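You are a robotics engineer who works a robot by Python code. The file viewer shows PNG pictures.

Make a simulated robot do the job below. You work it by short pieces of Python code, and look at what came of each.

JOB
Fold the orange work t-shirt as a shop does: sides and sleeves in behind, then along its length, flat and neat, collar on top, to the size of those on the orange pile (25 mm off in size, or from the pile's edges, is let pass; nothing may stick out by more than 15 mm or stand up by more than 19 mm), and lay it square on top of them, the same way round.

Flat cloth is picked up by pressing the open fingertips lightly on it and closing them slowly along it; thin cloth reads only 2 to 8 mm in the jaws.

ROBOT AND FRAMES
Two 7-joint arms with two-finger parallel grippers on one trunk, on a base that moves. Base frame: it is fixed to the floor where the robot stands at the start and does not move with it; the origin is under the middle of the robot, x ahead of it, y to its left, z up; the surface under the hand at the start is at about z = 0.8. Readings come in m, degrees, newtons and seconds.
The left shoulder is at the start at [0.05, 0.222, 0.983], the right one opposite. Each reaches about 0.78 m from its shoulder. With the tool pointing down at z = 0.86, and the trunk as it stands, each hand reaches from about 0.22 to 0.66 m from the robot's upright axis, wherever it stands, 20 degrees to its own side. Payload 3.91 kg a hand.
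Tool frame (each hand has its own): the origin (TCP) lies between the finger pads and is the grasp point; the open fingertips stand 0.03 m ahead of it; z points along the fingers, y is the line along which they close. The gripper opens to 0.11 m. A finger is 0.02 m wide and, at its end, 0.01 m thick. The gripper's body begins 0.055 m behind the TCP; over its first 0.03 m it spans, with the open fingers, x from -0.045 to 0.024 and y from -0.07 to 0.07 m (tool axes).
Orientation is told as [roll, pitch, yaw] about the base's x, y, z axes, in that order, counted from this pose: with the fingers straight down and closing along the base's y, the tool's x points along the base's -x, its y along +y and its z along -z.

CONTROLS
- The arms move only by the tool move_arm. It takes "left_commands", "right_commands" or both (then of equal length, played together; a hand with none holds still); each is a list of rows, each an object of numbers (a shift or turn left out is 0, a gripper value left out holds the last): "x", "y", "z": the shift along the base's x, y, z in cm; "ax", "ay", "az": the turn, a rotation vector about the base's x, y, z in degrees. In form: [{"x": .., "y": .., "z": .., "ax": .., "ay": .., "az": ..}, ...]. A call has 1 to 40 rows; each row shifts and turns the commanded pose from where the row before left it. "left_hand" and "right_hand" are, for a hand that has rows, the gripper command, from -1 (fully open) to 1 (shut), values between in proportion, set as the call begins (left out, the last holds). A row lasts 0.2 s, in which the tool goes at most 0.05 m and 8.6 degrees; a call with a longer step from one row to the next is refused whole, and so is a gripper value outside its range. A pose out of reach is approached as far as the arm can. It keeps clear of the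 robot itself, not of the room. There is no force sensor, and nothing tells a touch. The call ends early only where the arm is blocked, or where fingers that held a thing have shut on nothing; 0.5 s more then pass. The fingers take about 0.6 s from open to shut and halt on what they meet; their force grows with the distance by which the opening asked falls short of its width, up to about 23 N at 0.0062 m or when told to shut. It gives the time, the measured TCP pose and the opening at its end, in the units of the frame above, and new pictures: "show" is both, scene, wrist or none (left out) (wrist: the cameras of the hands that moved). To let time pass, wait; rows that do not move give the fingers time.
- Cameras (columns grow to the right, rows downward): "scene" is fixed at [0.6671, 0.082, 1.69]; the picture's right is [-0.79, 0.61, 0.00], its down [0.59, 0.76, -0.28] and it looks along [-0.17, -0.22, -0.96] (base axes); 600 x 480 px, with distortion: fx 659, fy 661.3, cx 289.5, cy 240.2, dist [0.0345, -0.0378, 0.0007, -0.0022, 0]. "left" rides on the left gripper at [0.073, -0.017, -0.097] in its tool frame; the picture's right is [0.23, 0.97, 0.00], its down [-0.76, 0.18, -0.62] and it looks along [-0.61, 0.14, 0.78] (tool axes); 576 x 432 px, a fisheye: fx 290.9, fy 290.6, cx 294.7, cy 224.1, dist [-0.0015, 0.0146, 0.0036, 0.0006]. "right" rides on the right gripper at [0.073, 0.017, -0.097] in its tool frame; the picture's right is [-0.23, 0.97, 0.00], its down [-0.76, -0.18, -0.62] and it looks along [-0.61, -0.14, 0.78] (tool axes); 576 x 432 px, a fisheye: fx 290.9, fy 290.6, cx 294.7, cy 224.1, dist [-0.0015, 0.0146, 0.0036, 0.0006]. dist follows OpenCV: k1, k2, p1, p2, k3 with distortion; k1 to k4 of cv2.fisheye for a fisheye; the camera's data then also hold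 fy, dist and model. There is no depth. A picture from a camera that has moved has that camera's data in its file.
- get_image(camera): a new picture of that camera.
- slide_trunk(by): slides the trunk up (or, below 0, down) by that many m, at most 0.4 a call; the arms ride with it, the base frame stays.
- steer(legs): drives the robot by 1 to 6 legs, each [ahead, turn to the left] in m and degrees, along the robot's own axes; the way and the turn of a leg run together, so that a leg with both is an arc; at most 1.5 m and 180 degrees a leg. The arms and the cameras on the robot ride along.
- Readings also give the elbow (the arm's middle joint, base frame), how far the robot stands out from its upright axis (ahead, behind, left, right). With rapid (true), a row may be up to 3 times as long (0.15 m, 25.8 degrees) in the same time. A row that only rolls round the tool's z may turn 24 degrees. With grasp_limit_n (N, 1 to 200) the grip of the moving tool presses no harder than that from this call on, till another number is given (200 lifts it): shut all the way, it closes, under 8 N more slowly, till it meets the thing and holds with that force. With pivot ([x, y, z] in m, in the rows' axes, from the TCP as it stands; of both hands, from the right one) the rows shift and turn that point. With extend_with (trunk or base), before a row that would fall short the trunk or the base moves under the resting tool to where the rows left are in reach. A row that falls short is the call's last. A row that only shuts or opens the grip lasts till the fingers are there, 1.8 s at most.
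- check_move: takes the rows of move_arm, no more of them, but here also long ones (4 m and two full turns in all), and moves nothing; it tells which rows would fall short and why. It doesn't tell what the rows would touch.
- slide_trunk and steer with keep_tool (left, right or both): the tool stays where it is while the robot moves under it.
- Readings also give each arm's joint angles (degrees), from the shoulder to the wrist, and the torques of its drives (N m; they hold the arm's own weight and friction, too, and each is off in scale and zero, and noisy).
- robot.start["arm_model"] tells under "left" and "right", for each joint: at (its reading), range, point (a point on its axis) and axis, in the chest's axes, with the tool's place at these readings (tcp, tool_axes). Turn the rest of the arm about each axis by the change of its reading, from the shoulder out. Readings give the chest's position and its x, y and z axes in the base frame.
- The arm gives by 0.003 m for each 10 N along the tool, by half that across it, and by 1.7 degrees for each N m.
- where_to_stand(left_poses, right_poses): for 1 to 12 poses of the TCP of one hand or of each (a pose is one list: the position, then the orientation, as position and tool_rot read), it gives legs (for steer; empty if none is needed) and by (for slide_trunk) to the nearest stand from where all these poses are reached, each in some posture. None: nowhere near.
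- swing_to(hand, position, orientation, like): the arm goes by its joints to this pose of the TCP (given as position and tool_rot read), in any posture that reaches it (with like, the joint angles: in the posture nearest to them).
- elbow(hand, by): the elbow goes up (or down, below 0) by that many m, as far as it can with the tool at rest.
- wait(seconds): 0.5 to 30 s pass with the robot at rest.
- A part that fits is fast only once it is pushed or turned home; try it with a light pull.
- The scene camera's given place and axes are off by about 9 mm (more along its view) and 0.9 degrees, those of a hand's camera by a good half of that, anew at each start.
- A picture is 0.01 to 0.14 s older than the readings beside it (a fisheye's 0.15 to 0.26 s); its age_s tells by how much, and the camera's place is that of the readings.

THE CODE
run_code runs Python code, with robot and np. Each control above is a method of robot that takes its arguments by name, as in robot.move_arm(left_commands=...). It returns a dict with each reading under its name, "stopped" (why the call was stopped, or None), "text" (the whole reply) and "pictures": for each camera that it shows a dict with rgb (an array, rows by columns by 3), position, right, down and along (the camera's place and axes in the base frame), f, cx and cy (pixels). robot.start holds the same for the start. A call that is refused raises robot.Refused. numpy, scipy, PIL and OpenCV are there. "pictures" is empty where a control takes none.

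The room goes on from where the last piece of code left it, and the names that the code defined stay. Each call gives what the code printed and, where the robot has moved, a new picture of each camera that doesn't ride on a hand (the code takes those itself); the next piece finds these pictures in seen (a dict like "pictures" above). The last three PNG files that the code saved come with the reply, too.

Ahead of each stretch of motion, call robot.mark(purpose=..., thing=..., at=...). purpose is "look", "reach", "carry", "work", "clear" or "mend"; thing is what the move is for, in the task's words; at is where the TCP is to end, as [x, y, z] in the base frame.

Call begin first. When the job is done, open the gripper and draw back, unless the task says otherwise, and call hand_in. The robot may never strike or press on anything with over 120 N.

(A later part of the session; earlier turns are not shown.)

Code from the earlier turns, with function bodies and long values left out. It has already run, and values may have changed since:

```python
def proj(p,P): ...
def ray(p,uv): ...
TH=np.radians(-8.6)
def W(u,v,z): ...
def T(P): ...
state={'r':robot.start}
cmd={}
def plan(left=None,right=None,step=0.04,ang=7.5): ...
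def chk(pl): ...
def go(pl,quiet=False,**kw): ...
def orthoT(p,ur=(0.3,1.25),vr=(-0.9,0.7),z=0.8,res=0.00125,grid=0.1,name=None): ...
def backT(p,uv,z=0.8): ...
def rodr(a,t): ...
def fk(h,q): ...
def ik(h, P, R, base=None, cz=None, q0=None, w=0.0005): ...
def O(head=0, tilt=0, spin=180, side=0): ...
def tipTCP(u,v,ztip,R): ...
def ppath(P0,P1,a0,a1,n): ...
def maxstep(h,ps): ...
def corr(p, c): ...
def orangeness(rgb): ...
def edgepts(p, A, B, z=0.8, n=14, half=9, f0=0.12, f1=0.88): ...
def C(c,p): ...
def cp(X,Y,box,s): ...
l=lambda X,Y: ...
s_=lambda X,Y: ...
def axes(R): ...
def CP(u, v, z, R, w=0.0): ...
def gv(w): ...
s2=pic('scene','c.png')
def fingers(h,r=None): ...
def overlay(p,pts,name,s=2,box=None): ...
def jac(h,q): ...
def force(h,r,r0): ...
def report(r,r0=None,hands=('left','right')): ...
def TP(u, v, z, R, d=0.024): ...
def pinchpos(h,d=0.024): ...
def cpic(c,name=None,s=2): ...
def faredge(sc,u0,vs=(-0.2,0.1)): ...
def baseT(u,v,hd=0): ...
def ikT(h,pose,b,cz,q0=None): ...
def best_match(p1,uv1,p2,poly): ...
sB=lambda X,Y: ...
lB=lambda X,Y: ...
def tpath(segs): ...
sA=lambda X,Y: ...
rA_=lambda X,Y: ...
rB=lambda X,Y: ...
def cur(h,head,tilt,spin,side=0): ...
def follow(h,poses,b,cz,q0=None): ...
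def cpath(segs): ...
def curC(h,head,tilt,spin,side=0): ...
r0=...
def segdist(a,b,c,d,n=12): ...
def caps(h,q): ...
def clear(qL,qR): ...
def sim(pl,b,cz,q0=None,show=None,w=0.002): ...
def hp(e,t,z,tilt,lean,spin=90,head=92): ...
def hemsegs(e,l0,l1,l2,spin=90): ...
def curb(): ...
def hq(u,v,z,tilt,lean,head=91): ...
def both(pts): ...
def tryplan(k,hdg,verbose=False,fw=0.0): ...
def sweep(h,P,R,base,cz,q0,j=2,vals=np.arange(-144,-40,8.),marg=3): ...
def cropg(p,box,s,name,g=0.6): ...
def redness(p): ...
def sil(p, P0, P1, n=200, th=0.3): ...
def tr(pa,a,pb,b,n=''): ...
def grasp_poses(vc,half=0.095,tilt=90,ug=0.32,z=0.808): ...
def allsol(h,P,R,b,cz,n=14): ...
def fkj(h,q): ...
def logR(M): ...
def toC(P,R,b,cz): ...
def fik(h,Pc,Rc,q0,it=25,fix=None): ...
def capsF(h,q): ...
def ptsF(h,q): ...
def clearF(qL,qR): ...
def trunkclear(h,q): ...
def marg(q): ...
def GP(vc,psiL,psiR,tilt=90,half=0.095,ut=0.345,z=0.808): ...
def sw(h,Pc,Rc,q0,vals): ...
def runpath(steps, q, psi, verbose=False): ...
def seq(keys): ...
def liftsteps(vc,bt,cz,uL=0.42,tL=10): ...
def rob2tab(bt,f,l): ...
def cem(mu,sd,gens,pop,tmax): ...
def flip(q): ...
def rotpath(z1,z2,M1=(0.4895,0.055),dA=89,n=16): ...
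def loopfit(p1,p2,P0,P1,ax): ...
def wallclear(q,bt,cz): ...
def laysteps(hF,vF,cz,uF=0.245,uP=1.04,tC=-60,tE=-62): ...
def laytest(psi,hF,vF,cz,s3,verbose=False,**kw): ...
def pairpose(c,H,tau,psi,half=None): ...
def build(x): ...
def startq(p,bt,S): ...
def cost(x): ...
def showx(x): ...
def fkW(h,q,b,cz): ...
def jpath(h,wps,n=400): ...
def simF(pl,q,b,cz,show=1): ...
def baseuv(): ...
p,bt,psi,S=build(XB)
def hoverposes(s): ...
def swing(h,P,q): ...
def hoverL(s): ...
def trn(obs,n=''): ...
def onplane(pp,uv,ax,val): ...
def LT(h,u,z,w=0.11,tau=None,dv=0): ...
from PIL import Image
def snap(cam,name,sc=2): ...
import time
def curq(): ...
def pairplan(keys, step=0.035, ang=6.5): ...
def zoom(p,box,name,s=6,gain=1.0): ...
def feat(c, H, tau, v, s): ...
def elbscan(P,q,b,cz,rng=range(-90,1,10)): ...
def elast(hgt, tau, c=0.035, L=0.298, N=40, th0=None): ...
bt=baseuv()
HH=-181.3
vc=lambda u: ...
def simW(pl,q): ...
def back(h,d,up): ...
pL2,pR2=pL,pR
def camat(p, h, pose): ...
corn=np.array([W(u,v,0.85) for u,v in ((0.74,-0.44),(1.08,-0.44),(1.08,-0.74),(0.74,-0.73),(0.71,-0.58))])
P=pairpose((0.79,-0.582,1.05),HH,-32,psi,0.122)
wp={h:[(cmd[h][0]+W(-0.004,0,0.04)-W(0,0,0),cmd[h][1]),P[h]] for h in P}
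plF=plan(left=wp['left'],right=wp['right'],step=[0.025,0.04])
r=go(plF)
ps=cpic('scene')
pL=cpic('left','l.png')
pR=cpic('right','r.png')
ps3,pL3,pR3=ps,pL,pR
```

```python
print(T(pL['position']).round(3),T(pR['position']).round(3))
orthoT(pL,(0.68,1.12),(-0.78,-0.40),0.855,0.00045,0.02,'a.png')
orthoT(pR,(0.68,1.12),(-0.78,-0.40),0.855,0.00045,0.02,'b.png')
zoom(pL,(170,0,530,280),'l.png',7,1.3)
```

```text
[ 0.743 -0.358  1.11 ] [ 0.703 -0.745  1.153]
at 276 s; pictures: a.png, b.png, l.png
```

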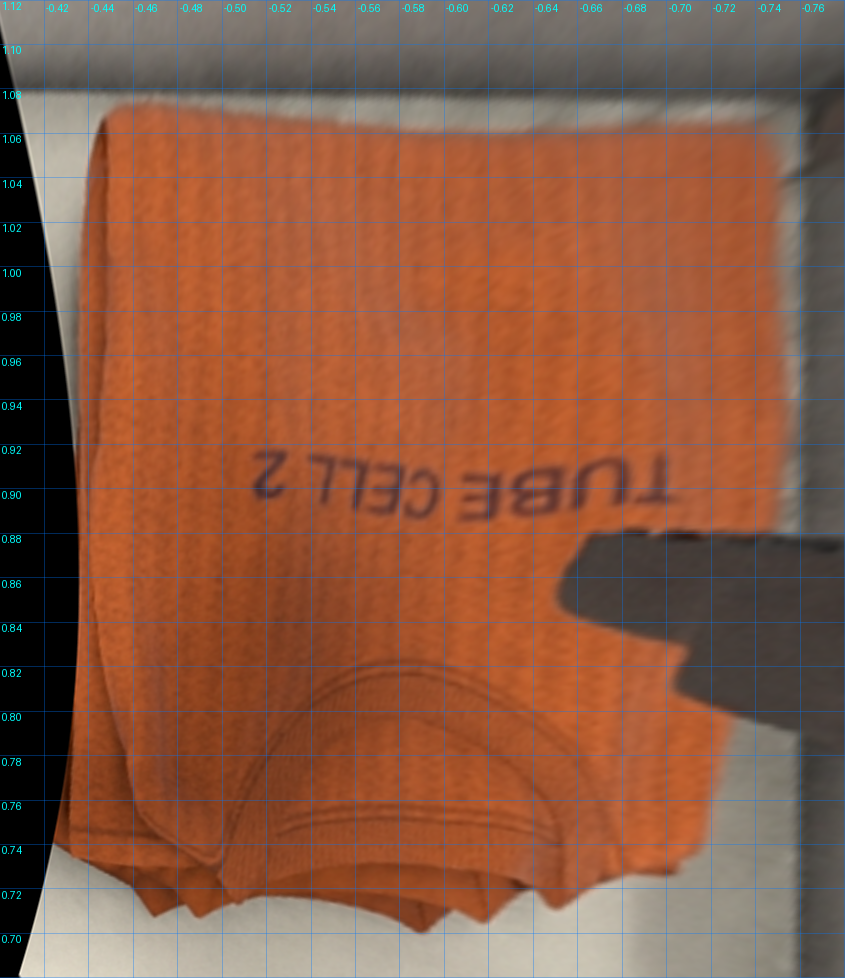

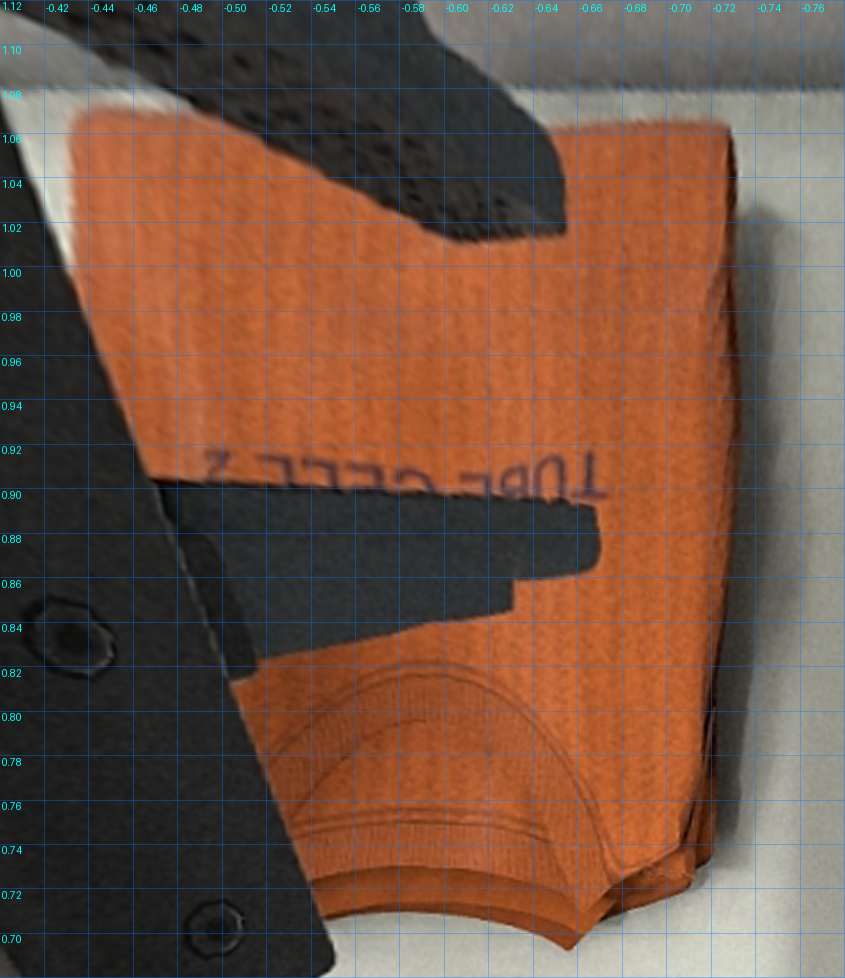

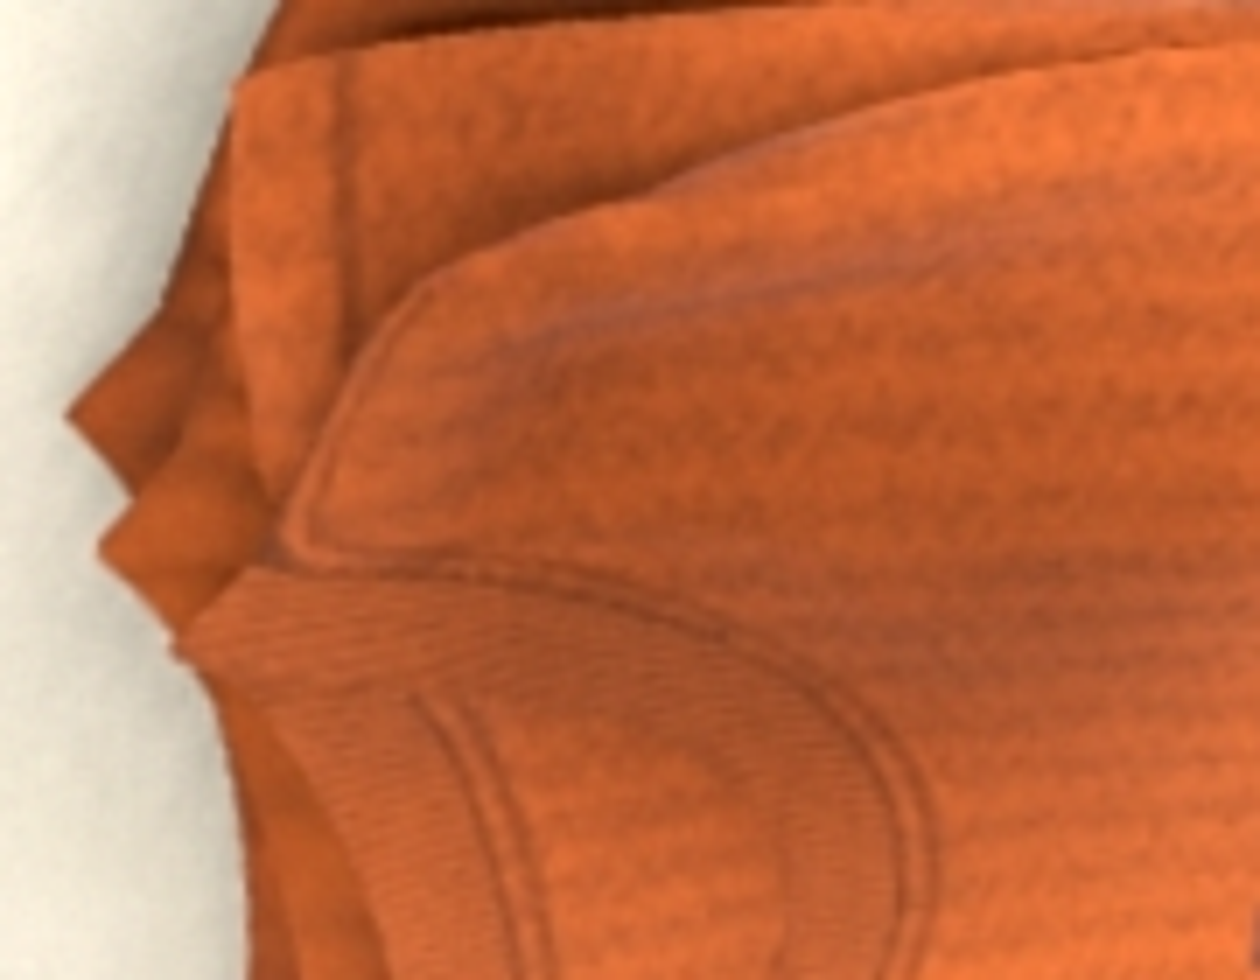

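```python
import cv2
def avgpic(cam,n=4):
    ps_=[cpic(cam) for _ in range(n)]; p=dict(ps_[0]); p['rgb']=np.mean([q['rgb'].astype(float) for q in ps_],0); return p
aL=avgpic('left',6); aR=avgpic('right',6)
def samp(p,U,V,z):
    Z=np.broadcast_to(z,U.shape)
    Pw=np.stack([U*np.cos(TH)-V*np.sin(TH),U*np.sin(TH)+V*np.cos(TH),Z],-1)
    x=proj(p,Pw).astype(np.float32)
    return cv2.remap(p['rgb'].astype(np.float32),x[...,0],x[...,1],cv2.INTER_CUBIC,borderValue=0)
print(W(0.9,-0.5,0.8),np.array([0.9*np.cos(TH)+0.5*np.sin(TH),0.9*np.sin(TH)-0.5*np.cos(TH)]))
def sweep(pa,pb,zs=np.arange(0.83,0.895,0.001),res=0.001,su=14,sv=9):
    us=np.arange(1.10,0.69,-res); vs=np.arange(-0.41,-0.77,-res); U,V=np.meshgrid(us,vs,indexing='ij')
    S=[]
    G=lambda a,x,y:cv2.GaussianBlur(a,(0,0),sigmaX=x,sigmaY=y)
    for z in zs:
        fs=[];m=1
        for p in (pa,pb):
            I=samp(p,U,V,z); mm=((I[...,0]>I[...,2]*1.25+8)&(I[...,0]>45)).astype(np.float32); mm=cv2.erode(mm,np.ones((7,7)))
            g=np.log(I[...,0]+I[...,1]+10); g=G(g,1.2,1.2)-G(g*mm,5,5)/(G(mm,5,5)+1e-4)
            fs.append(g); m=m*mm
        a,b_=fs[0]*m,fs[1]*m
        n=G(a*b_,sv,su)/np.sqrt(G(a*a,sv,su)*G(b_*b_,sv,su)+1e-10); n[G(m,sv,su)<0.4]=-1
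        S.append(n)
    S=np.array(S); return us,vs,zs[S.argmax(0)],S.max(0),S
us,vs,Hm,Sc,S=sweep(aL,aR)
print('      ',' '.join('%5d'%round(v*1000) for v in vs[40:330:20]))
for i in range(40,390,20): print(round(us[i],2),' '.join(('%5d'%round((Hm[i,j]-0.8)*1000) if Sc[i,j]>0.55 else '    .') for j in range(40,330,20)))
```

```text
[ 0.81511307 -0.62896     0.8       ] [ 0.81511307 -0.62896   ]
code196:19: RuntimeWarning: invalid value encountered in log
  g=np.log(I[...,0]+I[...,1]+10); g=G(g,1.2,1.2)-G(g*mm,5,5)/(G(mm,5,5)+1e-4)
        -450  -470  -490  -510  -530  -550  -570  -590  -610  -630  -650  -670  -690  -710  -730
1.06     .     .    31     .     .     .     .     .     .     .     .     .    33     .     .
1.04     .     .     .    30     .     .     .     .     .     .     .    70    70     .     .
1.02     .     .     .    30    30     .     .     .     .     .     .    70    70     .    48
1.0     .     .     .    30    30     .    61    61     .     .     .    46    69     .    47
0.98     .     .     .    30    30     .    78    61     .     .     .    56    85     .    48
0.96     .     .     .    52    69    68    94    79     .     .     .     .     .     .    49
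0.94     .     .     .    72    69    69    94     .    60     .     .    75     .     .     .
0.92     .     .     .    72    69    77    62     .    57     .     .    75    74     .     .
0.9     .     .     .    72    68    64    62    58    57     .     .    74    75     .    69
0.88     .     .     .     .     .     .     .     .     .     .     .    74     .     .     .
0.86     .     .     .     .     .     .     .     .     .     .     .     .     .     .     .
0.84     .     .     .     .     .     .    46    47    49     .     .     .     .     .     .
0.82     .     .     .     .     .    48    47    47    48     .     .     .     .    47     .
0.8     .     .     .     .     .    48    46    45    47     .     .     .     .     .     .
0.78     .     .     .     .     .    46    45    45     .     .    60     .     .     .     .
0.76     .     .     .     .     .    45    45    45    47     .     .    59     .     .     .
0.74     .     .     .     .    47    46    45    45    46    57     .     .     .     .     .
0.72     .     .     .     .     .    45    46    34    33    56     .     .     .     .     .
at 276 s; pictures: none, as the robot has not moved
```

```python
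zoom(aR,(780,180,1020,400),'r.png',9,1.2)
ps=cpic('scene'); zoom(ps,(0,20,120,240),'s.png',9,1.8)
trn([(pL3,(238,23)),(pL2,(554,203))],'hem corner L')
trn([(pL3,(291,80)),(pL2,(638,268))],'shoulder L top')
trn([(pL3,(291,80)),(pL2,(610,258))],'shoulder L outer')
trn([(pL3,(821,50)),(pL2,(845,60))],'far L top')
trn([(pR3,(446,282)),(pR2,(412,252))],'far R top')
trn([(pR3,(895,243)),(pR2,(558,240))],'shoulder R')
trn([(pR3,(918,230)),(pR2,(626,207))],'hem corner R')
trn([(pR3,(957,322)),(pL3,(277,375))],'collar tip R')
```

```text
hem corner L [ 0.7345 -0.4357  0.8486] [[-0.7, 1.5], [0.6, -2.6]]
shoulder L top [ 0.7533 -0.4579  0.8691] [[-0.3, 0.7], [0.2, -1.0]]
shoulder L outer [ 0.754  -0.4612  0.8598] [[-0.0, 0.1], [0.0, -0.1]]
far L top [ 1.0543 -0.4451  0.8663] [[-0.4, 0.7], [0.3, -0.7]]
far R top [ 1.0467 -0.726   0.866 ] [[0.1, 0.6], [-0.1, -0.6]]
shoulder R [ 0.7368 -0.7057  0.8631] [[0.0, 0.3], [-0.1, -0.5]]
hem corner R [ 0.7261 -0.7098  0.8436] [[-0.0, -0.7], [0.1, 1.1]]
collar tip R [ 0.7106 -0.6615  0.8464] [[-0.3, -0.0], [-0.3, 0.1]]
at 276 s; pictures: r.png, s.png
```

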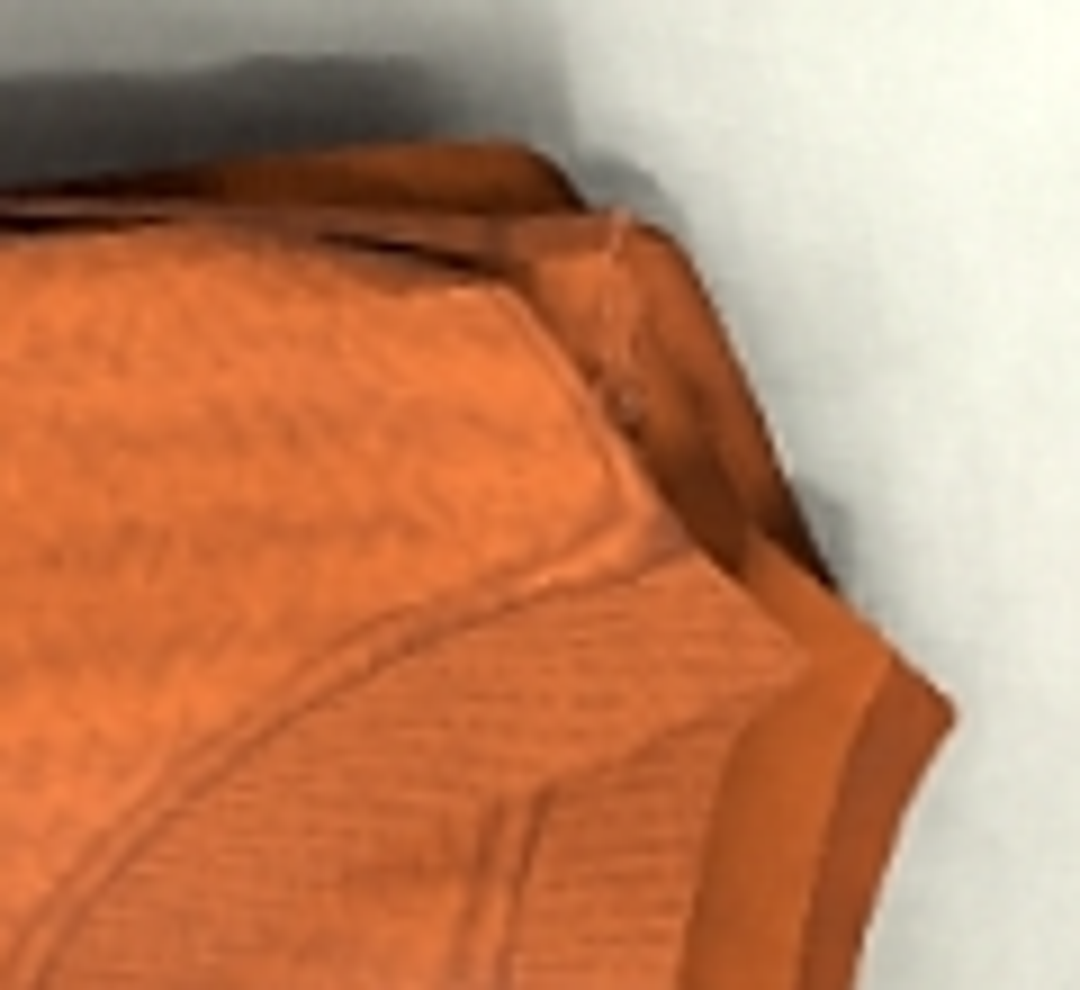

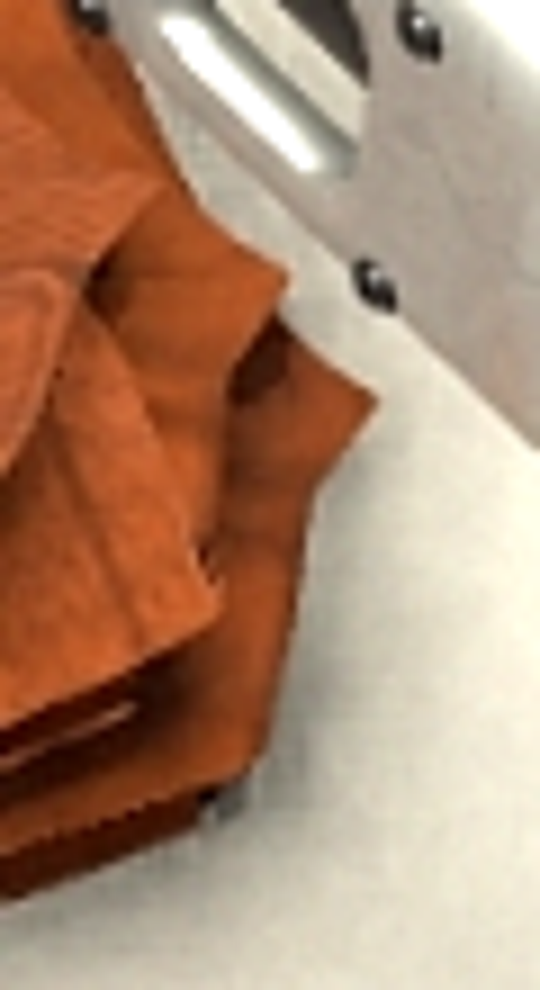

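```python
def topsil(p,rows,side,thr=1.25):
    I=p['rgb'].astype(float); m=(I[...,0]-I[...,2]>35)
    out=[]
    for y in rows:
        x=np.where(m[y//2])[0]
        if len(x): out.append((2*(x.max()+0.5 if side>0 else x.min()-0.5),y))
    return out
for uv in topsil(pL2,range(60,580,20),1): print(uv,[onplane(pL2,uv,1,v).round(3).tolist() for v in (-0.67,-0.70)],onplane(pL2,uv,0,1.045).round(3))
print()
for uv in topsil(pR2,range(260,610,20),-1): print(uv,[onplane(pR2,uv,1,v).round(3).tolist() for v in (-0.47,-0.51)],onplane(pR2,uv,0,1.045).round(3))
```

```text
(np.float64(847.0), 60) [[2.078, -0.67, 0.774], [2.215, -0.7, 0.762]] [ 1.045 -0.444  0.868]
(np.float64(845.0), 80) [[1.89, -0.67, 0.806], [2.009, -0.7, 0.797]] [ 1.045 -0.457  0.873]
(np.float64(837.0), 100) [[1.722, -0.67, 0.823], [1.826, -0.7, 0.815]] [ 1.045 -0.473  0.875]
(np.float64(827.0), 120) [[1.586, -0.67, 0.834], [1.676, -0.7, 0.827]] [ 1.045 -0.49   0.875]
(np.float64(813.0), 140) [[1.468, -0.67, 0.838], [1.548, -0.7, 0.832]] [ 1.045 -0.51   0.872]
(np.float64(799.0), 160) [[1.373, -0.67, 0.842], [1.444, -0.7, 0.836]] [ 1.045 -0.53   0.87 ]
(np.float64(783.0), 180) [[1.292, -0.67, 0.843], [1.355, -0.7, 0.836]] [ 1.045 -0.552  0.866]
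(np.float64(767.0), 200) [[1.224, -0.67, 0.843], [1.28, -0.7, 0.837]] [ 1.045 -0.574  0.862]
(np.float64(757.0), 220) [[1.173, -0.67, 0.849], [1.224, -0.7, 0.844]] [ 1.045 -0.596  0.862]
(np.float64(749.0), 240) [[1.13, -0.67, 0.855], [1.177, -0.7, 0.851]] [ 1.045 -0.616  0.864]
(np.float64(741.0), 260) [[1.091, -0.67, 0.861], [1.135, -0.7, 0.857]] [ 1.045 -0.638  0.866]
(np.float64(735.0), 280) [[1.058, -0.67, 0.868], [1.099, -0.7, 0.864]] [ 1.045 -0.66   0.869]
(np.float64(725.0), 300) [[1.025, -0.67, 0.871], [1.063, -0.7, 0.868]] [ 1.045 -0.686  0.87 ]
(np.float64(715.0), 320) [[0.995, -0.67, 0.875], [1.03, -0.7, 0.872]] [ 1.045 -0.713  0.87 ]
(np.float64(705.0), 340) [[0.968, -0.67, 0.878], [1.0, -0.7, 0.875]] [ 1.045 -0.742  0.871]
(np.float64(655.0), 360) [[0.921, -0.67, 0.856], [0.948, -0.7, 0.851]] [ 1.045 -0.805  0.834]
(np.float64(651.0), 380) [[0.902, -0.67, 0.863], [0.928, -0.7, 0.858]] [ 1.045 -0.836  0.84 ]
(np.float64(643.0), 400) [[0.882, -0.67, 0.867], [0.906, -0.7, 0.863]] [ 1.045 -0.874  0.841]
(np.float64(637.0), 420) [[0.865, -0.67, 0.872], [0.887, -0.7, 0.868]] [ 1.045 -0.912  0.845]
(np.float64(637.0), 440) [[0.851, -0.67, 0.88], [0.872, -0.7, 0.877]] [ 1.045 -0.948  0.857]
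(np.float64(621.0), 460) [[0.83, -0.67, 0.879], [0.849, -0.7, 0.876]] [ 1.045 -1.007  0.85 ]
(np.float64(603.0), 480) [[0.81, -0.67, 0.877], [0.828, -0.7, 0.874]] [ 1.045 -1.078  0.84 ]
(np.float64(585.0), 500) [[0.791, -0.67, 0.876], [0.807, -0.7, 0.873]] [ 1.045 -1.162  0.828]
(np.float64(565.0), 520) [[0.773, -0.67, 0.873], [0.786, -0.7, 0.87]] [ 1.045 -1.268  0.81 ]
(np.float64(545.0), 540) [[0.754, -0.67, 0.871], [0.766, -0.7, 0.867]] [ 1.045 -1.398  0.789]
(np.float64(531.0), 560) [[0.739, -0.67, 0.871], [0.75, -0.7, 0.868]] [ 1.045 -1.542  0.775]

(np.float64(409.0), 260) [[-9.093, -0.47, 2.111], [-7.467, -0.51, 1.912]] [ 1.045 -0.72   0.87 ]
(np.float64(417.0), 280) [[19.829, -0.47, -1.496], [16.588, -0.51, -1.088]] [ 1.045 -0.702  0.869]
(np.float64(423.0), 300) [[5.489, -0.47, 0.309], [4.661, -0.51, 0.413]] [ 1.045 -0.685  0.869]
(np.float64(429.0), 320) [[3.384, -0.47, 0.574], [2.91, -0.51, 0.634]] [ 1.045 -0.668  0.869]
(np.float64(435.0), 340) [[2.537, -0.47, 0.682], [2.206, -0.51, 0.723]] [ 1.045 -0.65   0.869]
(np.float64(445.0), 360) [[2.057, -0.47, 0.733], [1.806, -0.51, 0.766]] [ 1.045 -0.632  0.866]
(np.float64(455.0), 380) [[1.761, -0.47, 0.764], [1.56, -0.51, 0.792]] [ 1.045 -0.613  0.863]
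(np.float64(525.0), 400) [[1.423, -0.47, 0.715], [1.28, -0.51, 0.751]] [ 1.045 -0.575  0.81 ]
(np.float64(533.0), 420) [[1.312, -0.47, 0.74], [1.187, -0.51, 0.772]] [ 1.045 -0.555  0.808]
(np.float64(531.0), 440) [[1.238, -0.47, 0.769], [1.126, -0.51, 0.796]] [ 1.045 -0.539  0.815]
(np.float64(531.0), 460) [[1.175, -0.47, 0.791], [1.073, -0.51, 0.814]] [ 1.045 -0.521  0.82 ]
(np.float64(527.0), 480) [[1.125, -0.47, 0.812], [1.031, -0.51, 0.832]] [ 1.045 -0.504  0.829]
(np.float64(525.0), 500) [[1.08, -0.47, 0.83], [0.994, -0.51, 0.846]] [ 1.045 -0.486  0.837]
(np.float64(525.0), 520) [[1.04, -0.47, 0.844], [0.961, -0.51, 0.858]] [ 1.045 -0.468  0.843]
(np.float64(521.0), 540) [[1.008, -0.47, 0.858], [0.934, -0.51, 0.87]] [ 1.045 -0.45   0.852]
(np.float64(519.0), 560) [[0.978, -0.47, 0.87], [0.909, -0.51, 0.88]] [ 1.045 -0.431  0.86 ]
(np.float64(527.0), 580) [[0.945, -0.47, 0.874], [0.881, -0.51, 0.884]] [ 1.045 -0.407  0.86 ]
(np.float64(539.0), 600) [[0.913, -0.47, 0.876], [0.855, -0.51, 0.885]] [ 1.045 -0.379  0.855]
at 276 s; pictures: none, as the robot has not moved
```

```python
hist=[]
for k,v in list(globals().items()):
    if isinstance(v,dict) and 'chest position' in v and 'robot x, y, heading' in v:
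        x,y,h=v['robot x, y, heading']; P=T(np.array([x,y,0])); hist.append((v['time_s'],k,round(P[0],3),round(P[1],3),round(h+8.6,1),v['chest position'],v['stands out']))
for x in sorted(hist): print(x)
print(state['r']['trunk travel left (down, up)'],state['r']['chest position'],state['r']['chest axes'])
```

```text
(188.5, 'rA', np.float64(0.17), np.float64(0.007), 9.5, [0.1706, -0.0218, 1.1041], [0.47, 0.29, 0.36, 0.5])
(276.4, 'r', np.float64(0.229), np.float64(-0.421), -6.2, [0.1609, -0.449, 1.1753], [0.62, 0.29, 0.4, 0.33])
[-0.417, 0.065] [0.1609, -0.449, 1.1753] [[0.9672, -0.2541, 0.0], [0.2541, 0.9672, 0.0], [0.0, 0.0, 1.0]]
at 276 s; pictures: none, as the robot has not moved
```

```python
b,cz=curb()
def reachmax(h,v,czz,tau,spin,side=0,head=0,z=0.845,q0=None,bb=None):
    q=np.array(q0 if q0 is not None else curq()[h]); best=None
    for u in np.arange(0.80,1.09,0.005):
        R=O(head,tau,spin,side); P=CP(u,v,z,R)
        qn,e=fik(h,*toC(*P,bb or b,czz),q,60)
        if e<0.001: best=(round(u,3),qn.astype(int).tolist()); q=qn
        elif best: break
    return best
for czz in (1.175,1.10,1.05,1.0,0.95):
    for tau in (55,65,75):
        print(czz,tau,'L',reachmax('left',-0.47,czz,tau,180,head=-10),'R',reachmax('right',-0.70,czz,tau,180,head=-5))
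print(robot.start['arm_model']['left'][0] if isinstance(robot.start['arm_model']['left'],list) else list(robot.start['arm_model']['left'].keys()))
```

```text
1.175 55 L (np.float64(0.975), [72, -10, -111, 15, 51, -24, -117]) R (np.float64(0.98), [65, 3, -49, 14, 31, -21, -161])
1.175 65 L (np.float64(0.985), [68, -14, -119, 8, 26, -17, -88]) R (np.float64(0.99), [65, 1, -57, 8, 10, -6, -133])
1.175 75 L (np.float64(0.98), [67, -10, -127, 17, -4, -27, -50]) R (np.float64(0.985), [56, 3, -41, 18, -82, -8, -56])
1.1 55 L (np.float64(1.0), [78, -13, -101, 8, 64, -27, -139]) R (np.float64(1.0), [71, 3, -44, 17, 30, -30, -165])
1.1 65 L (np.float64(1.01), [78, -9, -116, 18, 40, -22, -101]) R (np.float64(1.015), [71, 1, -52, 10, 28, -14, -156])
1.1 75 L (np.float64(1.015), [74, -10, -123, 16, 9, -22, -66]) R (np.float64(1.015), [64, 5, -47, 20, -22, -9, -110])
1.05 55 L (np.float64(1.005), [84, -7, -101, 19, 61, -34, -134]) R (np.float64(1.01), [78, 1, -40, 12, 31, -33, -169])
1.05 65 L (np.float64(1.025), [81, -11, -109, 11, 54, -22, -122]) R (np.float64(1.025), [74, 3, -48, 15, 28, -21, -159])
1.05 75 L (np.float64(1.03), [80, -9, -120, 18, 20, -21, -79]) R (np.float64(1.03), [70, 5, -53, 20, 0, -12, -127])
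1.0 55 L (np.float64(1.01), [88, -8, -96, 18, 64, -38, -141]) R (np.float64(1.015), [84, 1, -51, 9, 44, -36, -171])
1.0 65 L (np.float64(1.03), [87, -8, -105, 18, 55, -27, -125]) R (np.float64(1.03), [77, 4, -44, 19, 27, -28, -161])
1.0 75 L (np.float64(1.04), [85, -8, -117, 19, 31, -21, -92]) R (np.float64(1.04), [75, 5, -52, 20, 14, -15, -141])
0.95 55 L (np.float64(1.01), [93, -8, -92, 18, 66, -42, -145]) R (np.float64(1.01), [84, 3, -37, 21, 29, -46, -169])
0.95 65 L (np.float64(1.035), [90, -11, -98, 10, 62, -29, -140]) R (np.float64(1.035), [85, 1, -40, 12, 30, -29, -168])
0.95 75 L (np.float64(1.05), [87, -12, -109, 8, 50, -19, -119]) R (np.float64(1.045), [79, 4, -48, 21, 21, -20, -151])
['at', 'range', 'point', 'axis', 'slides', 'tcp', 'tool_axes']
at 276 s; pictures: none, as the robot has not moved
```

```python
p0=robot.start['pictures']['scene']
Image.fromarray(p0['rgb']).resize((1200,960),Image.LANCZOS).save('a.png')
ps=cpic('scene'); zoom(ps,(520,0,920,300),'b.png',6,1.6)
print(robot.start['stands out'],robot.start['chest position'],robot.start['trunk travel left (down, up)'])
pics=[(k,v['position'].round(2).tolist(),np.round(v['along'],2).tolist()) for k,v in globals().items() if isinstance(v,dict) and 'rgb' in v and 'position' in v]
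print(pics)
```

```text
[0.51, 0.29, 0.42, 0.44] [-0.0, -0.0, 0.9829] [-0.225, 0.258]
[('p', [0.46, -0.78, 0.93], [0.92, 0.23, -0.3]), ('scene0', [0.67, 0.08, 1.69], [-0.17, -0.22, -0.96]), ('left0', [0.39, 0.21, 1.18], [0.61, 0.14, -0.78]), ('right0', [0.24, -0.11, 1.17], [0.61, -0.14, -0.78]), ('ps', [0.66, 0.08, 1.69], [-0.17, -0.22, -0.96]), ('right1', [0.53, -0.6, 1.27], [0.34, 0.02, -0.94]), ('left1', [0.52, 0.22, 1.19], [0.38, -0.2, -0.9]), ('S0', [0.66, 0.08, 1.69], [-0.17, -0.23, -0.96]), ('L1', [0.52, 0.22, 1.18], [0.4, -0.2, -0.9]), ('R1', [0.52, -0.59, 1.26], [0.34, 0.03, -0.94]), ('Rr0', [0.25, -0.11, 1.17], [0.61, -0.14, -0.78]), ('L0', [0.4, 0.21, 1.17], [0.59, 0.14, -0.79]), ('r0', [0.42, -0.01, 1.0], [-0.15, -0.04, -0.99]), ('l2', [0.41, 0.22, 0.97], [0.01, -0.15, -0.99]), ('r2', [0.46, -0.28, 0.97], [-0.03, 0.15, -0.99]), ('s2', [0.67, 0.08, 1.69], [-0.17, -0.22, -0.96]), ('l3', [0.63, -0.41, 0.94], [-0.28, -0.06, -0.96]), ('r3', [0.45, -0.41, 0.94], [-0.39, 0.24, -0.89]), ('sc', [0.66, 0.08, 1.69], [-0.17, -0.22, -0.96]), ('L3', [0.43, 0.24, 1.02], [-0.41, -0.23, -0.88]), ('r3a', [0.48, -0.22, 1.04], [-0.52, -0.35, -0.78]), ('sc0', [0.66, 0.08, 1.69], [-0.17, -0.22, -0.96]), ('l0', [0.43, 0.05, 0.99], [-0.13, 0.06, -0.99]), ('pL', [0.68, -0.47, 1.11], [0.26, -0.89, -0.38]), ('pR', [0.58, -0.84, 1.15], [0.66, 0.28, -0.7]), ('pS', [0.66, 0.08, 1.69], [-0.17, -0.22, -0.96]), ('p1', [0.69, -0.13, 0.94], [-0.58, 0.22, -0.78]), ('pL_h', [0.75, 0.09, 1.0], [-0.58, -0.18, -0.79]), ('pR_h', [0.57, 0.07, 1.01], [-0.59, 0.19, -0.79]), ('pS_h', [0.66, 0.08, 1.69], [-0.17, -0.22, -0.96]), ('pL1', [0.62, -0.48, 0.89], [0.39, -0.91, -0.13]), ('pR1', [0.51, -0.81, 0.91], [0.92, 0.23, -0.3]), ('pL_p', [0.76, 0.05, 0.93], [-0.61, -0.06, -0.79]), ('pR_p', [0.54, 0.06, 0.94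], [-0.58, 0.22, -0.78]), ('pL2', [0.57, -0.44, 0.91], [0.39, -0.91, -0.13]), ('pR2', [0.46, -0.78, 0.93], [0.92, 0.23, -0.3]), ('pLa', [0.57, -0.05, 0.93], [-0.06, 0.61, -0.79]), ('pRa', [0.53, -0.27, 0.94], [0.17, 0.61, -0.78]), ('pRb', [0.51, -0.16, 0.94], [-0.58, 0.22, -0.78]), ('pLb', [0.59, 0.12, 0.92], [-0.61, -0.06, -0.79]), ('qc', [0.6, -0.8, 1.21], [0.63, 0.28, -0.72]), ('pL_q', [0.73, 0.09, 0.92], [-0.61, -0.06, -0.79]), ('pR_a', [0.17, 0.18, 0.98], [0.71, -0.5, -0.5]), ('pL_a', [0.05, -0.15, 0.86], [0.56, 0.76, -0.34]), ('ps3', [0.66, 0.08, 1.69], [-0.17, -0.22, -0.96]), ('pL3', [0.68, -0.47, 1.11], [0.26, -0.89, -0.38]), ('pR3', [0.58, -0.84, 1.15], [0.66, 0.28, -0.7]), ('aL', [0.68, -0.47, 1.11], [0.26, -0.89, -0.38]), ('aR', [0.58, -0.84, 1.15], [0.66, 0.28, -0.7]), ('p0', [0.67, 0.08, 1.69], [-0.17, -0.22, -0.96])]
at 276 s; pictures: a.png, b.png
```

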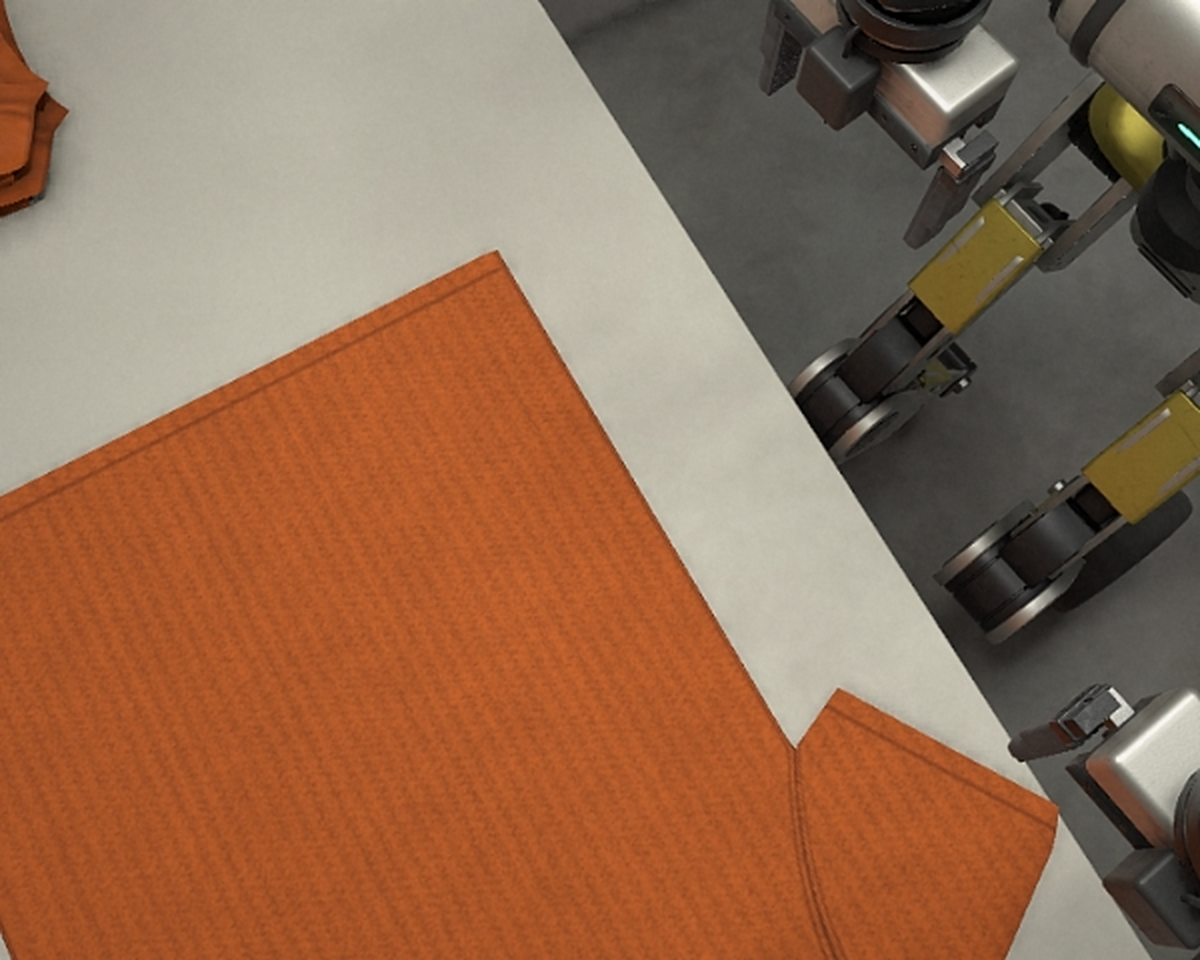

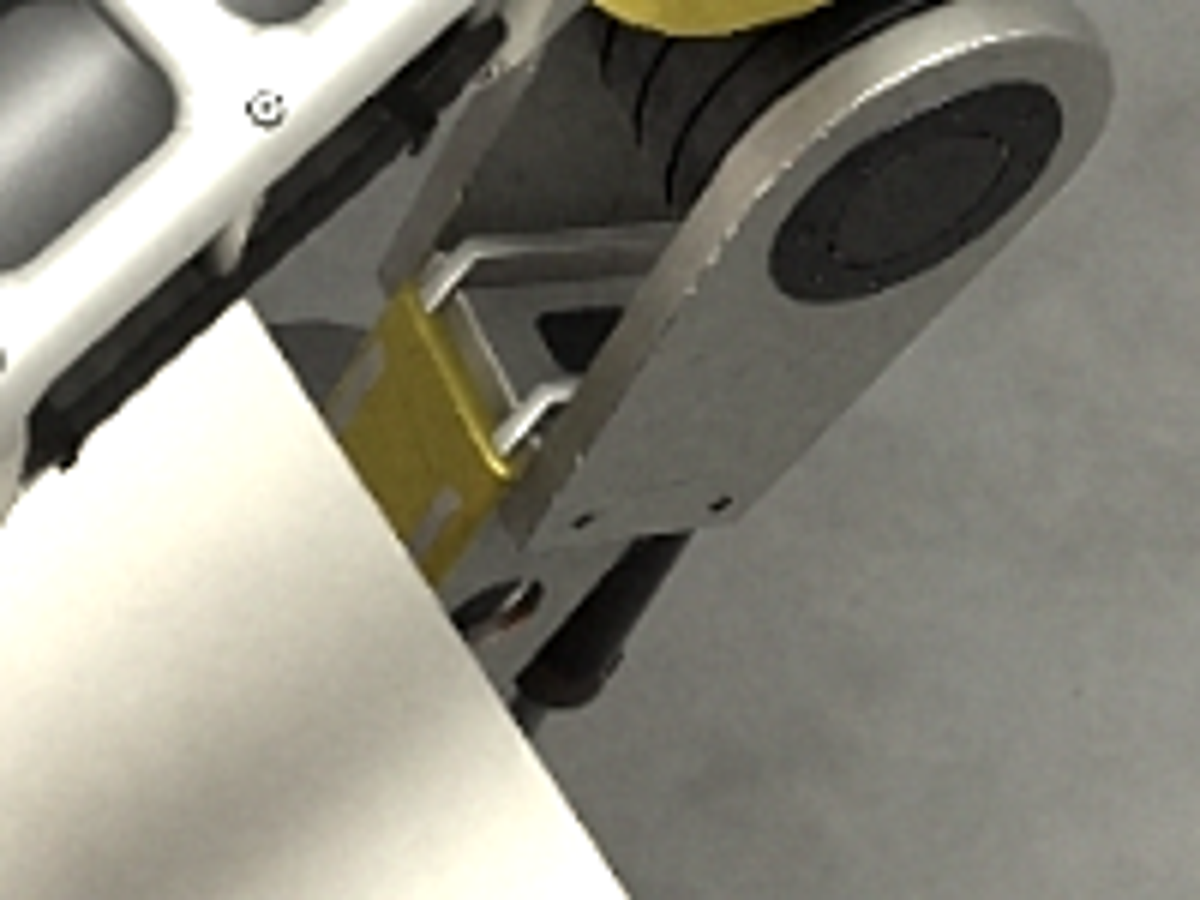

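```python
def mont(names,fn,cols=3):
    ims=[Image.fromarray(np.clip(255*(np.asarray(globals()[n]['rgb'])/255.)**0.8,0,255).astype(np.uint8)).resize((576,440)) for n in names]
    M=Image.new('RGB',(576*cols,440*((len(ims)+cols-1)//cols)))
    for i,im in enumerate(ims): M.paste(im,(576*(i%cols),440*(i//cols)))
    M.save(fn)
mont(['s2','sc','sc0','pS','pS_h','S0'],'a.png')
mont(['r0','L3','r3a','l2','r2','r3'],'b.png')
```

```text
at 276 s; pictures: a.png, b.png
```

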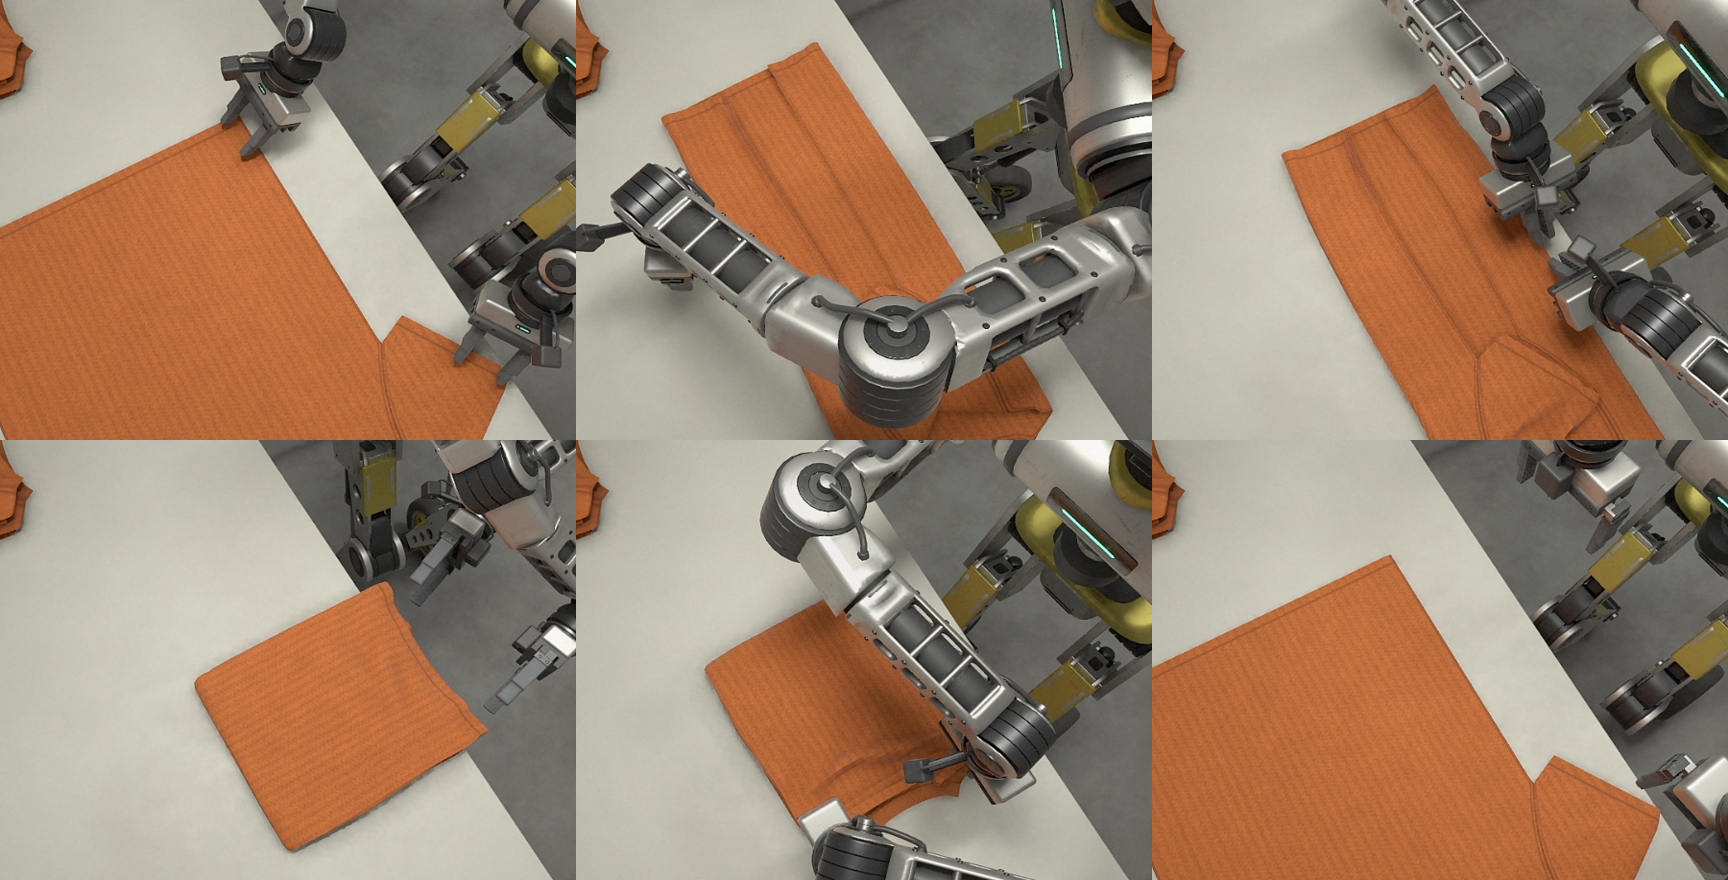

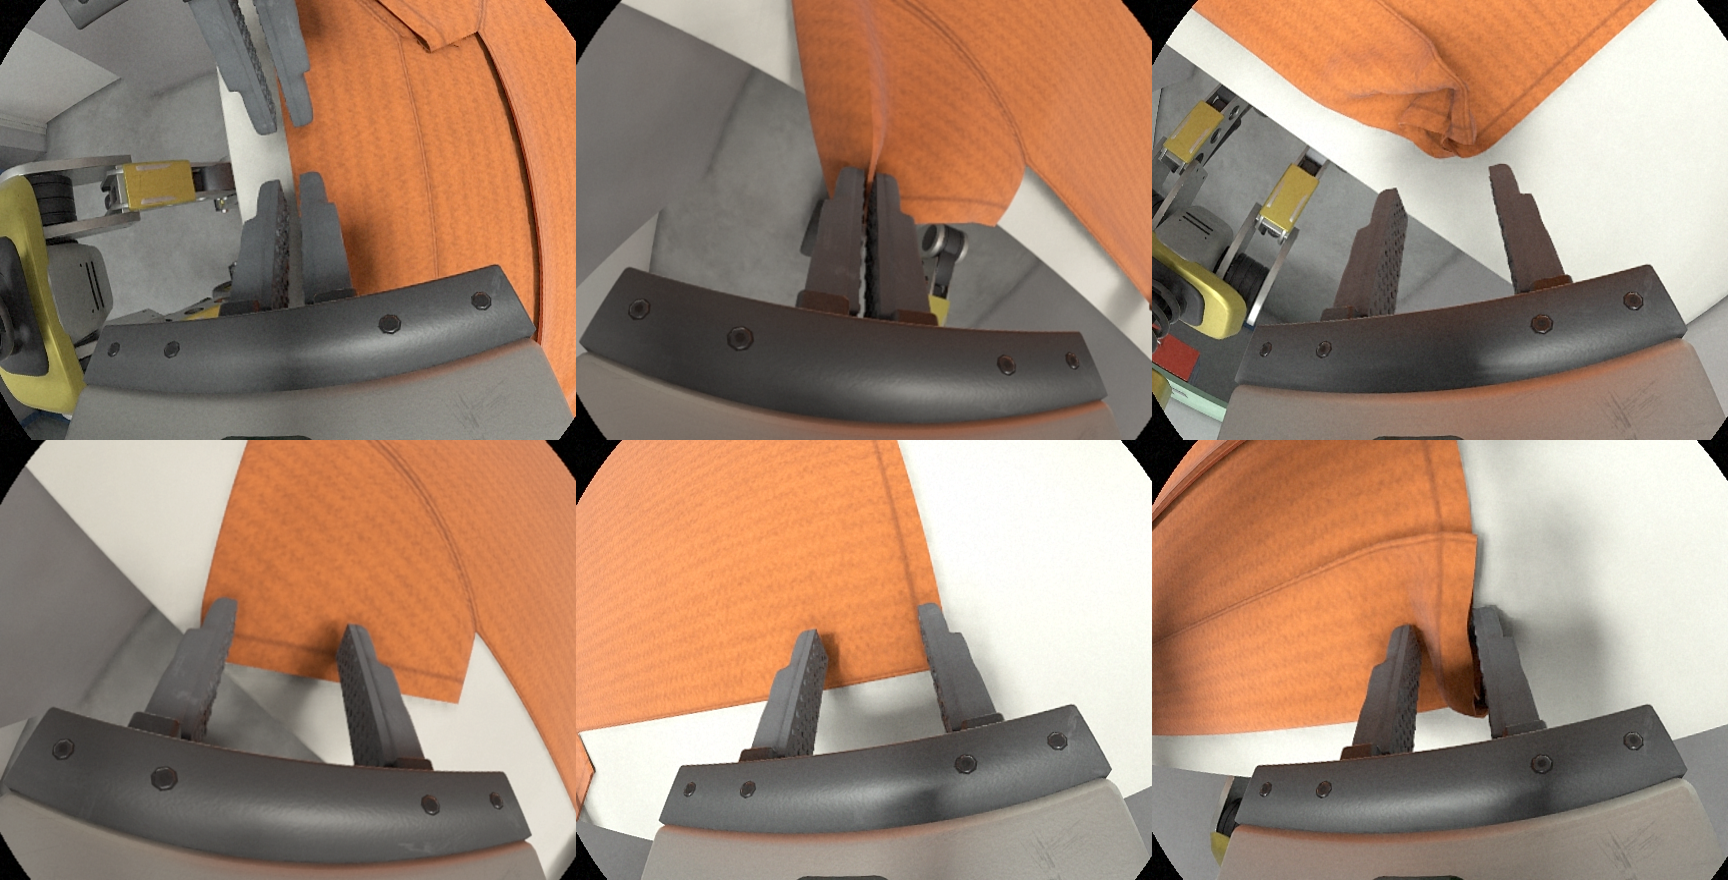

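```python
zoom(r0,(0,280,300,860),'a.png',4,1.2); zoom(s2,(1000,0,1200,260),'b.png',8,1.4)
def rayxz(p,uv,zs):
    d=ray(p,[(uv[0]/2,uv[1]/2)])[0]; c=p['position']; return [(c+d*(z-c[2])/d[2]).round(3).tolist() for z in zs]
zs=(0.60,0.65,0.70,0.75,0.80)
for uv in ((76,380),(98,520),(130,680),(222,560)): print('r0',uv,rayxz(r0,uv,zs))
for uv in ((1092,125),(1135,185),(1060,30)): print('scene',uv,rayxz(s2,uv,zs+(0.95,1.0)))
```

```text
r0 (76, 380) [[-0.149, 0.233, 0.6], [-0.078, 0.203, 0.65], [-0.006, 0.172, 0.7], [0.065, 0.141, 0.75], [0.136, 0.11, 0.8]]
r0 (98, 520) [[-0.174, 0.078, 0.6], [-0.1, 0.066, 0.65], [-0.025, 0.055, 0.7], [0.049, 0.043, 0.75], [0.124, 0.032, 0.8]]
r0 (130, 680) [[-0.233, -0.104, 0.6], [-0.152, -0.093, 0.65], [-0.07, -0.082, 0.7], [0.012, -0.07, 0.75], [0.094, -0.059, 0.8]]
r0 (222, 560) [[0.007, -0.012, 0.6], [0.059, -0.013, 0.65], [0.111, -0.013, 0.7], [0.163, -0.013, 0.75], [0.215, -0.013, 0.8]]
scene (1092, 125) [[-0.116, -0.145, 0.6], [-0.081, -0.135, 0.65], [-0.045, -0.125, 0.7], [-0.009, -0.114, 0.75], [0.027, -0.104, 0.8], [0.135, -0.072, 0.95], [0.171, -0.062, 1.0]]
scene (1135, 185) [[-0.104, -0.076, 0.6], [-0.069, -0.069, 0.65], [-0.033, -0.062, 0.7], [0.002, -0.055, 0.75], [0.037, -0.047, 0.8], [0.143, -0.026, 0.95], [0.179, -0.018, 1.0]]
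scene (1060, 30) [[-0.164, -0.238, 0.6], [-0.125, -0.223, 0.65], [-0.087, -0.208, 0.7], [-0.049, -0.194, 0.75], [-0.011, -0.179, 0.8], [0.103, -0.135, 0.95], [0.141, -0.12, 1.0]]
at 276 s; pictures: a.png, b.png
```

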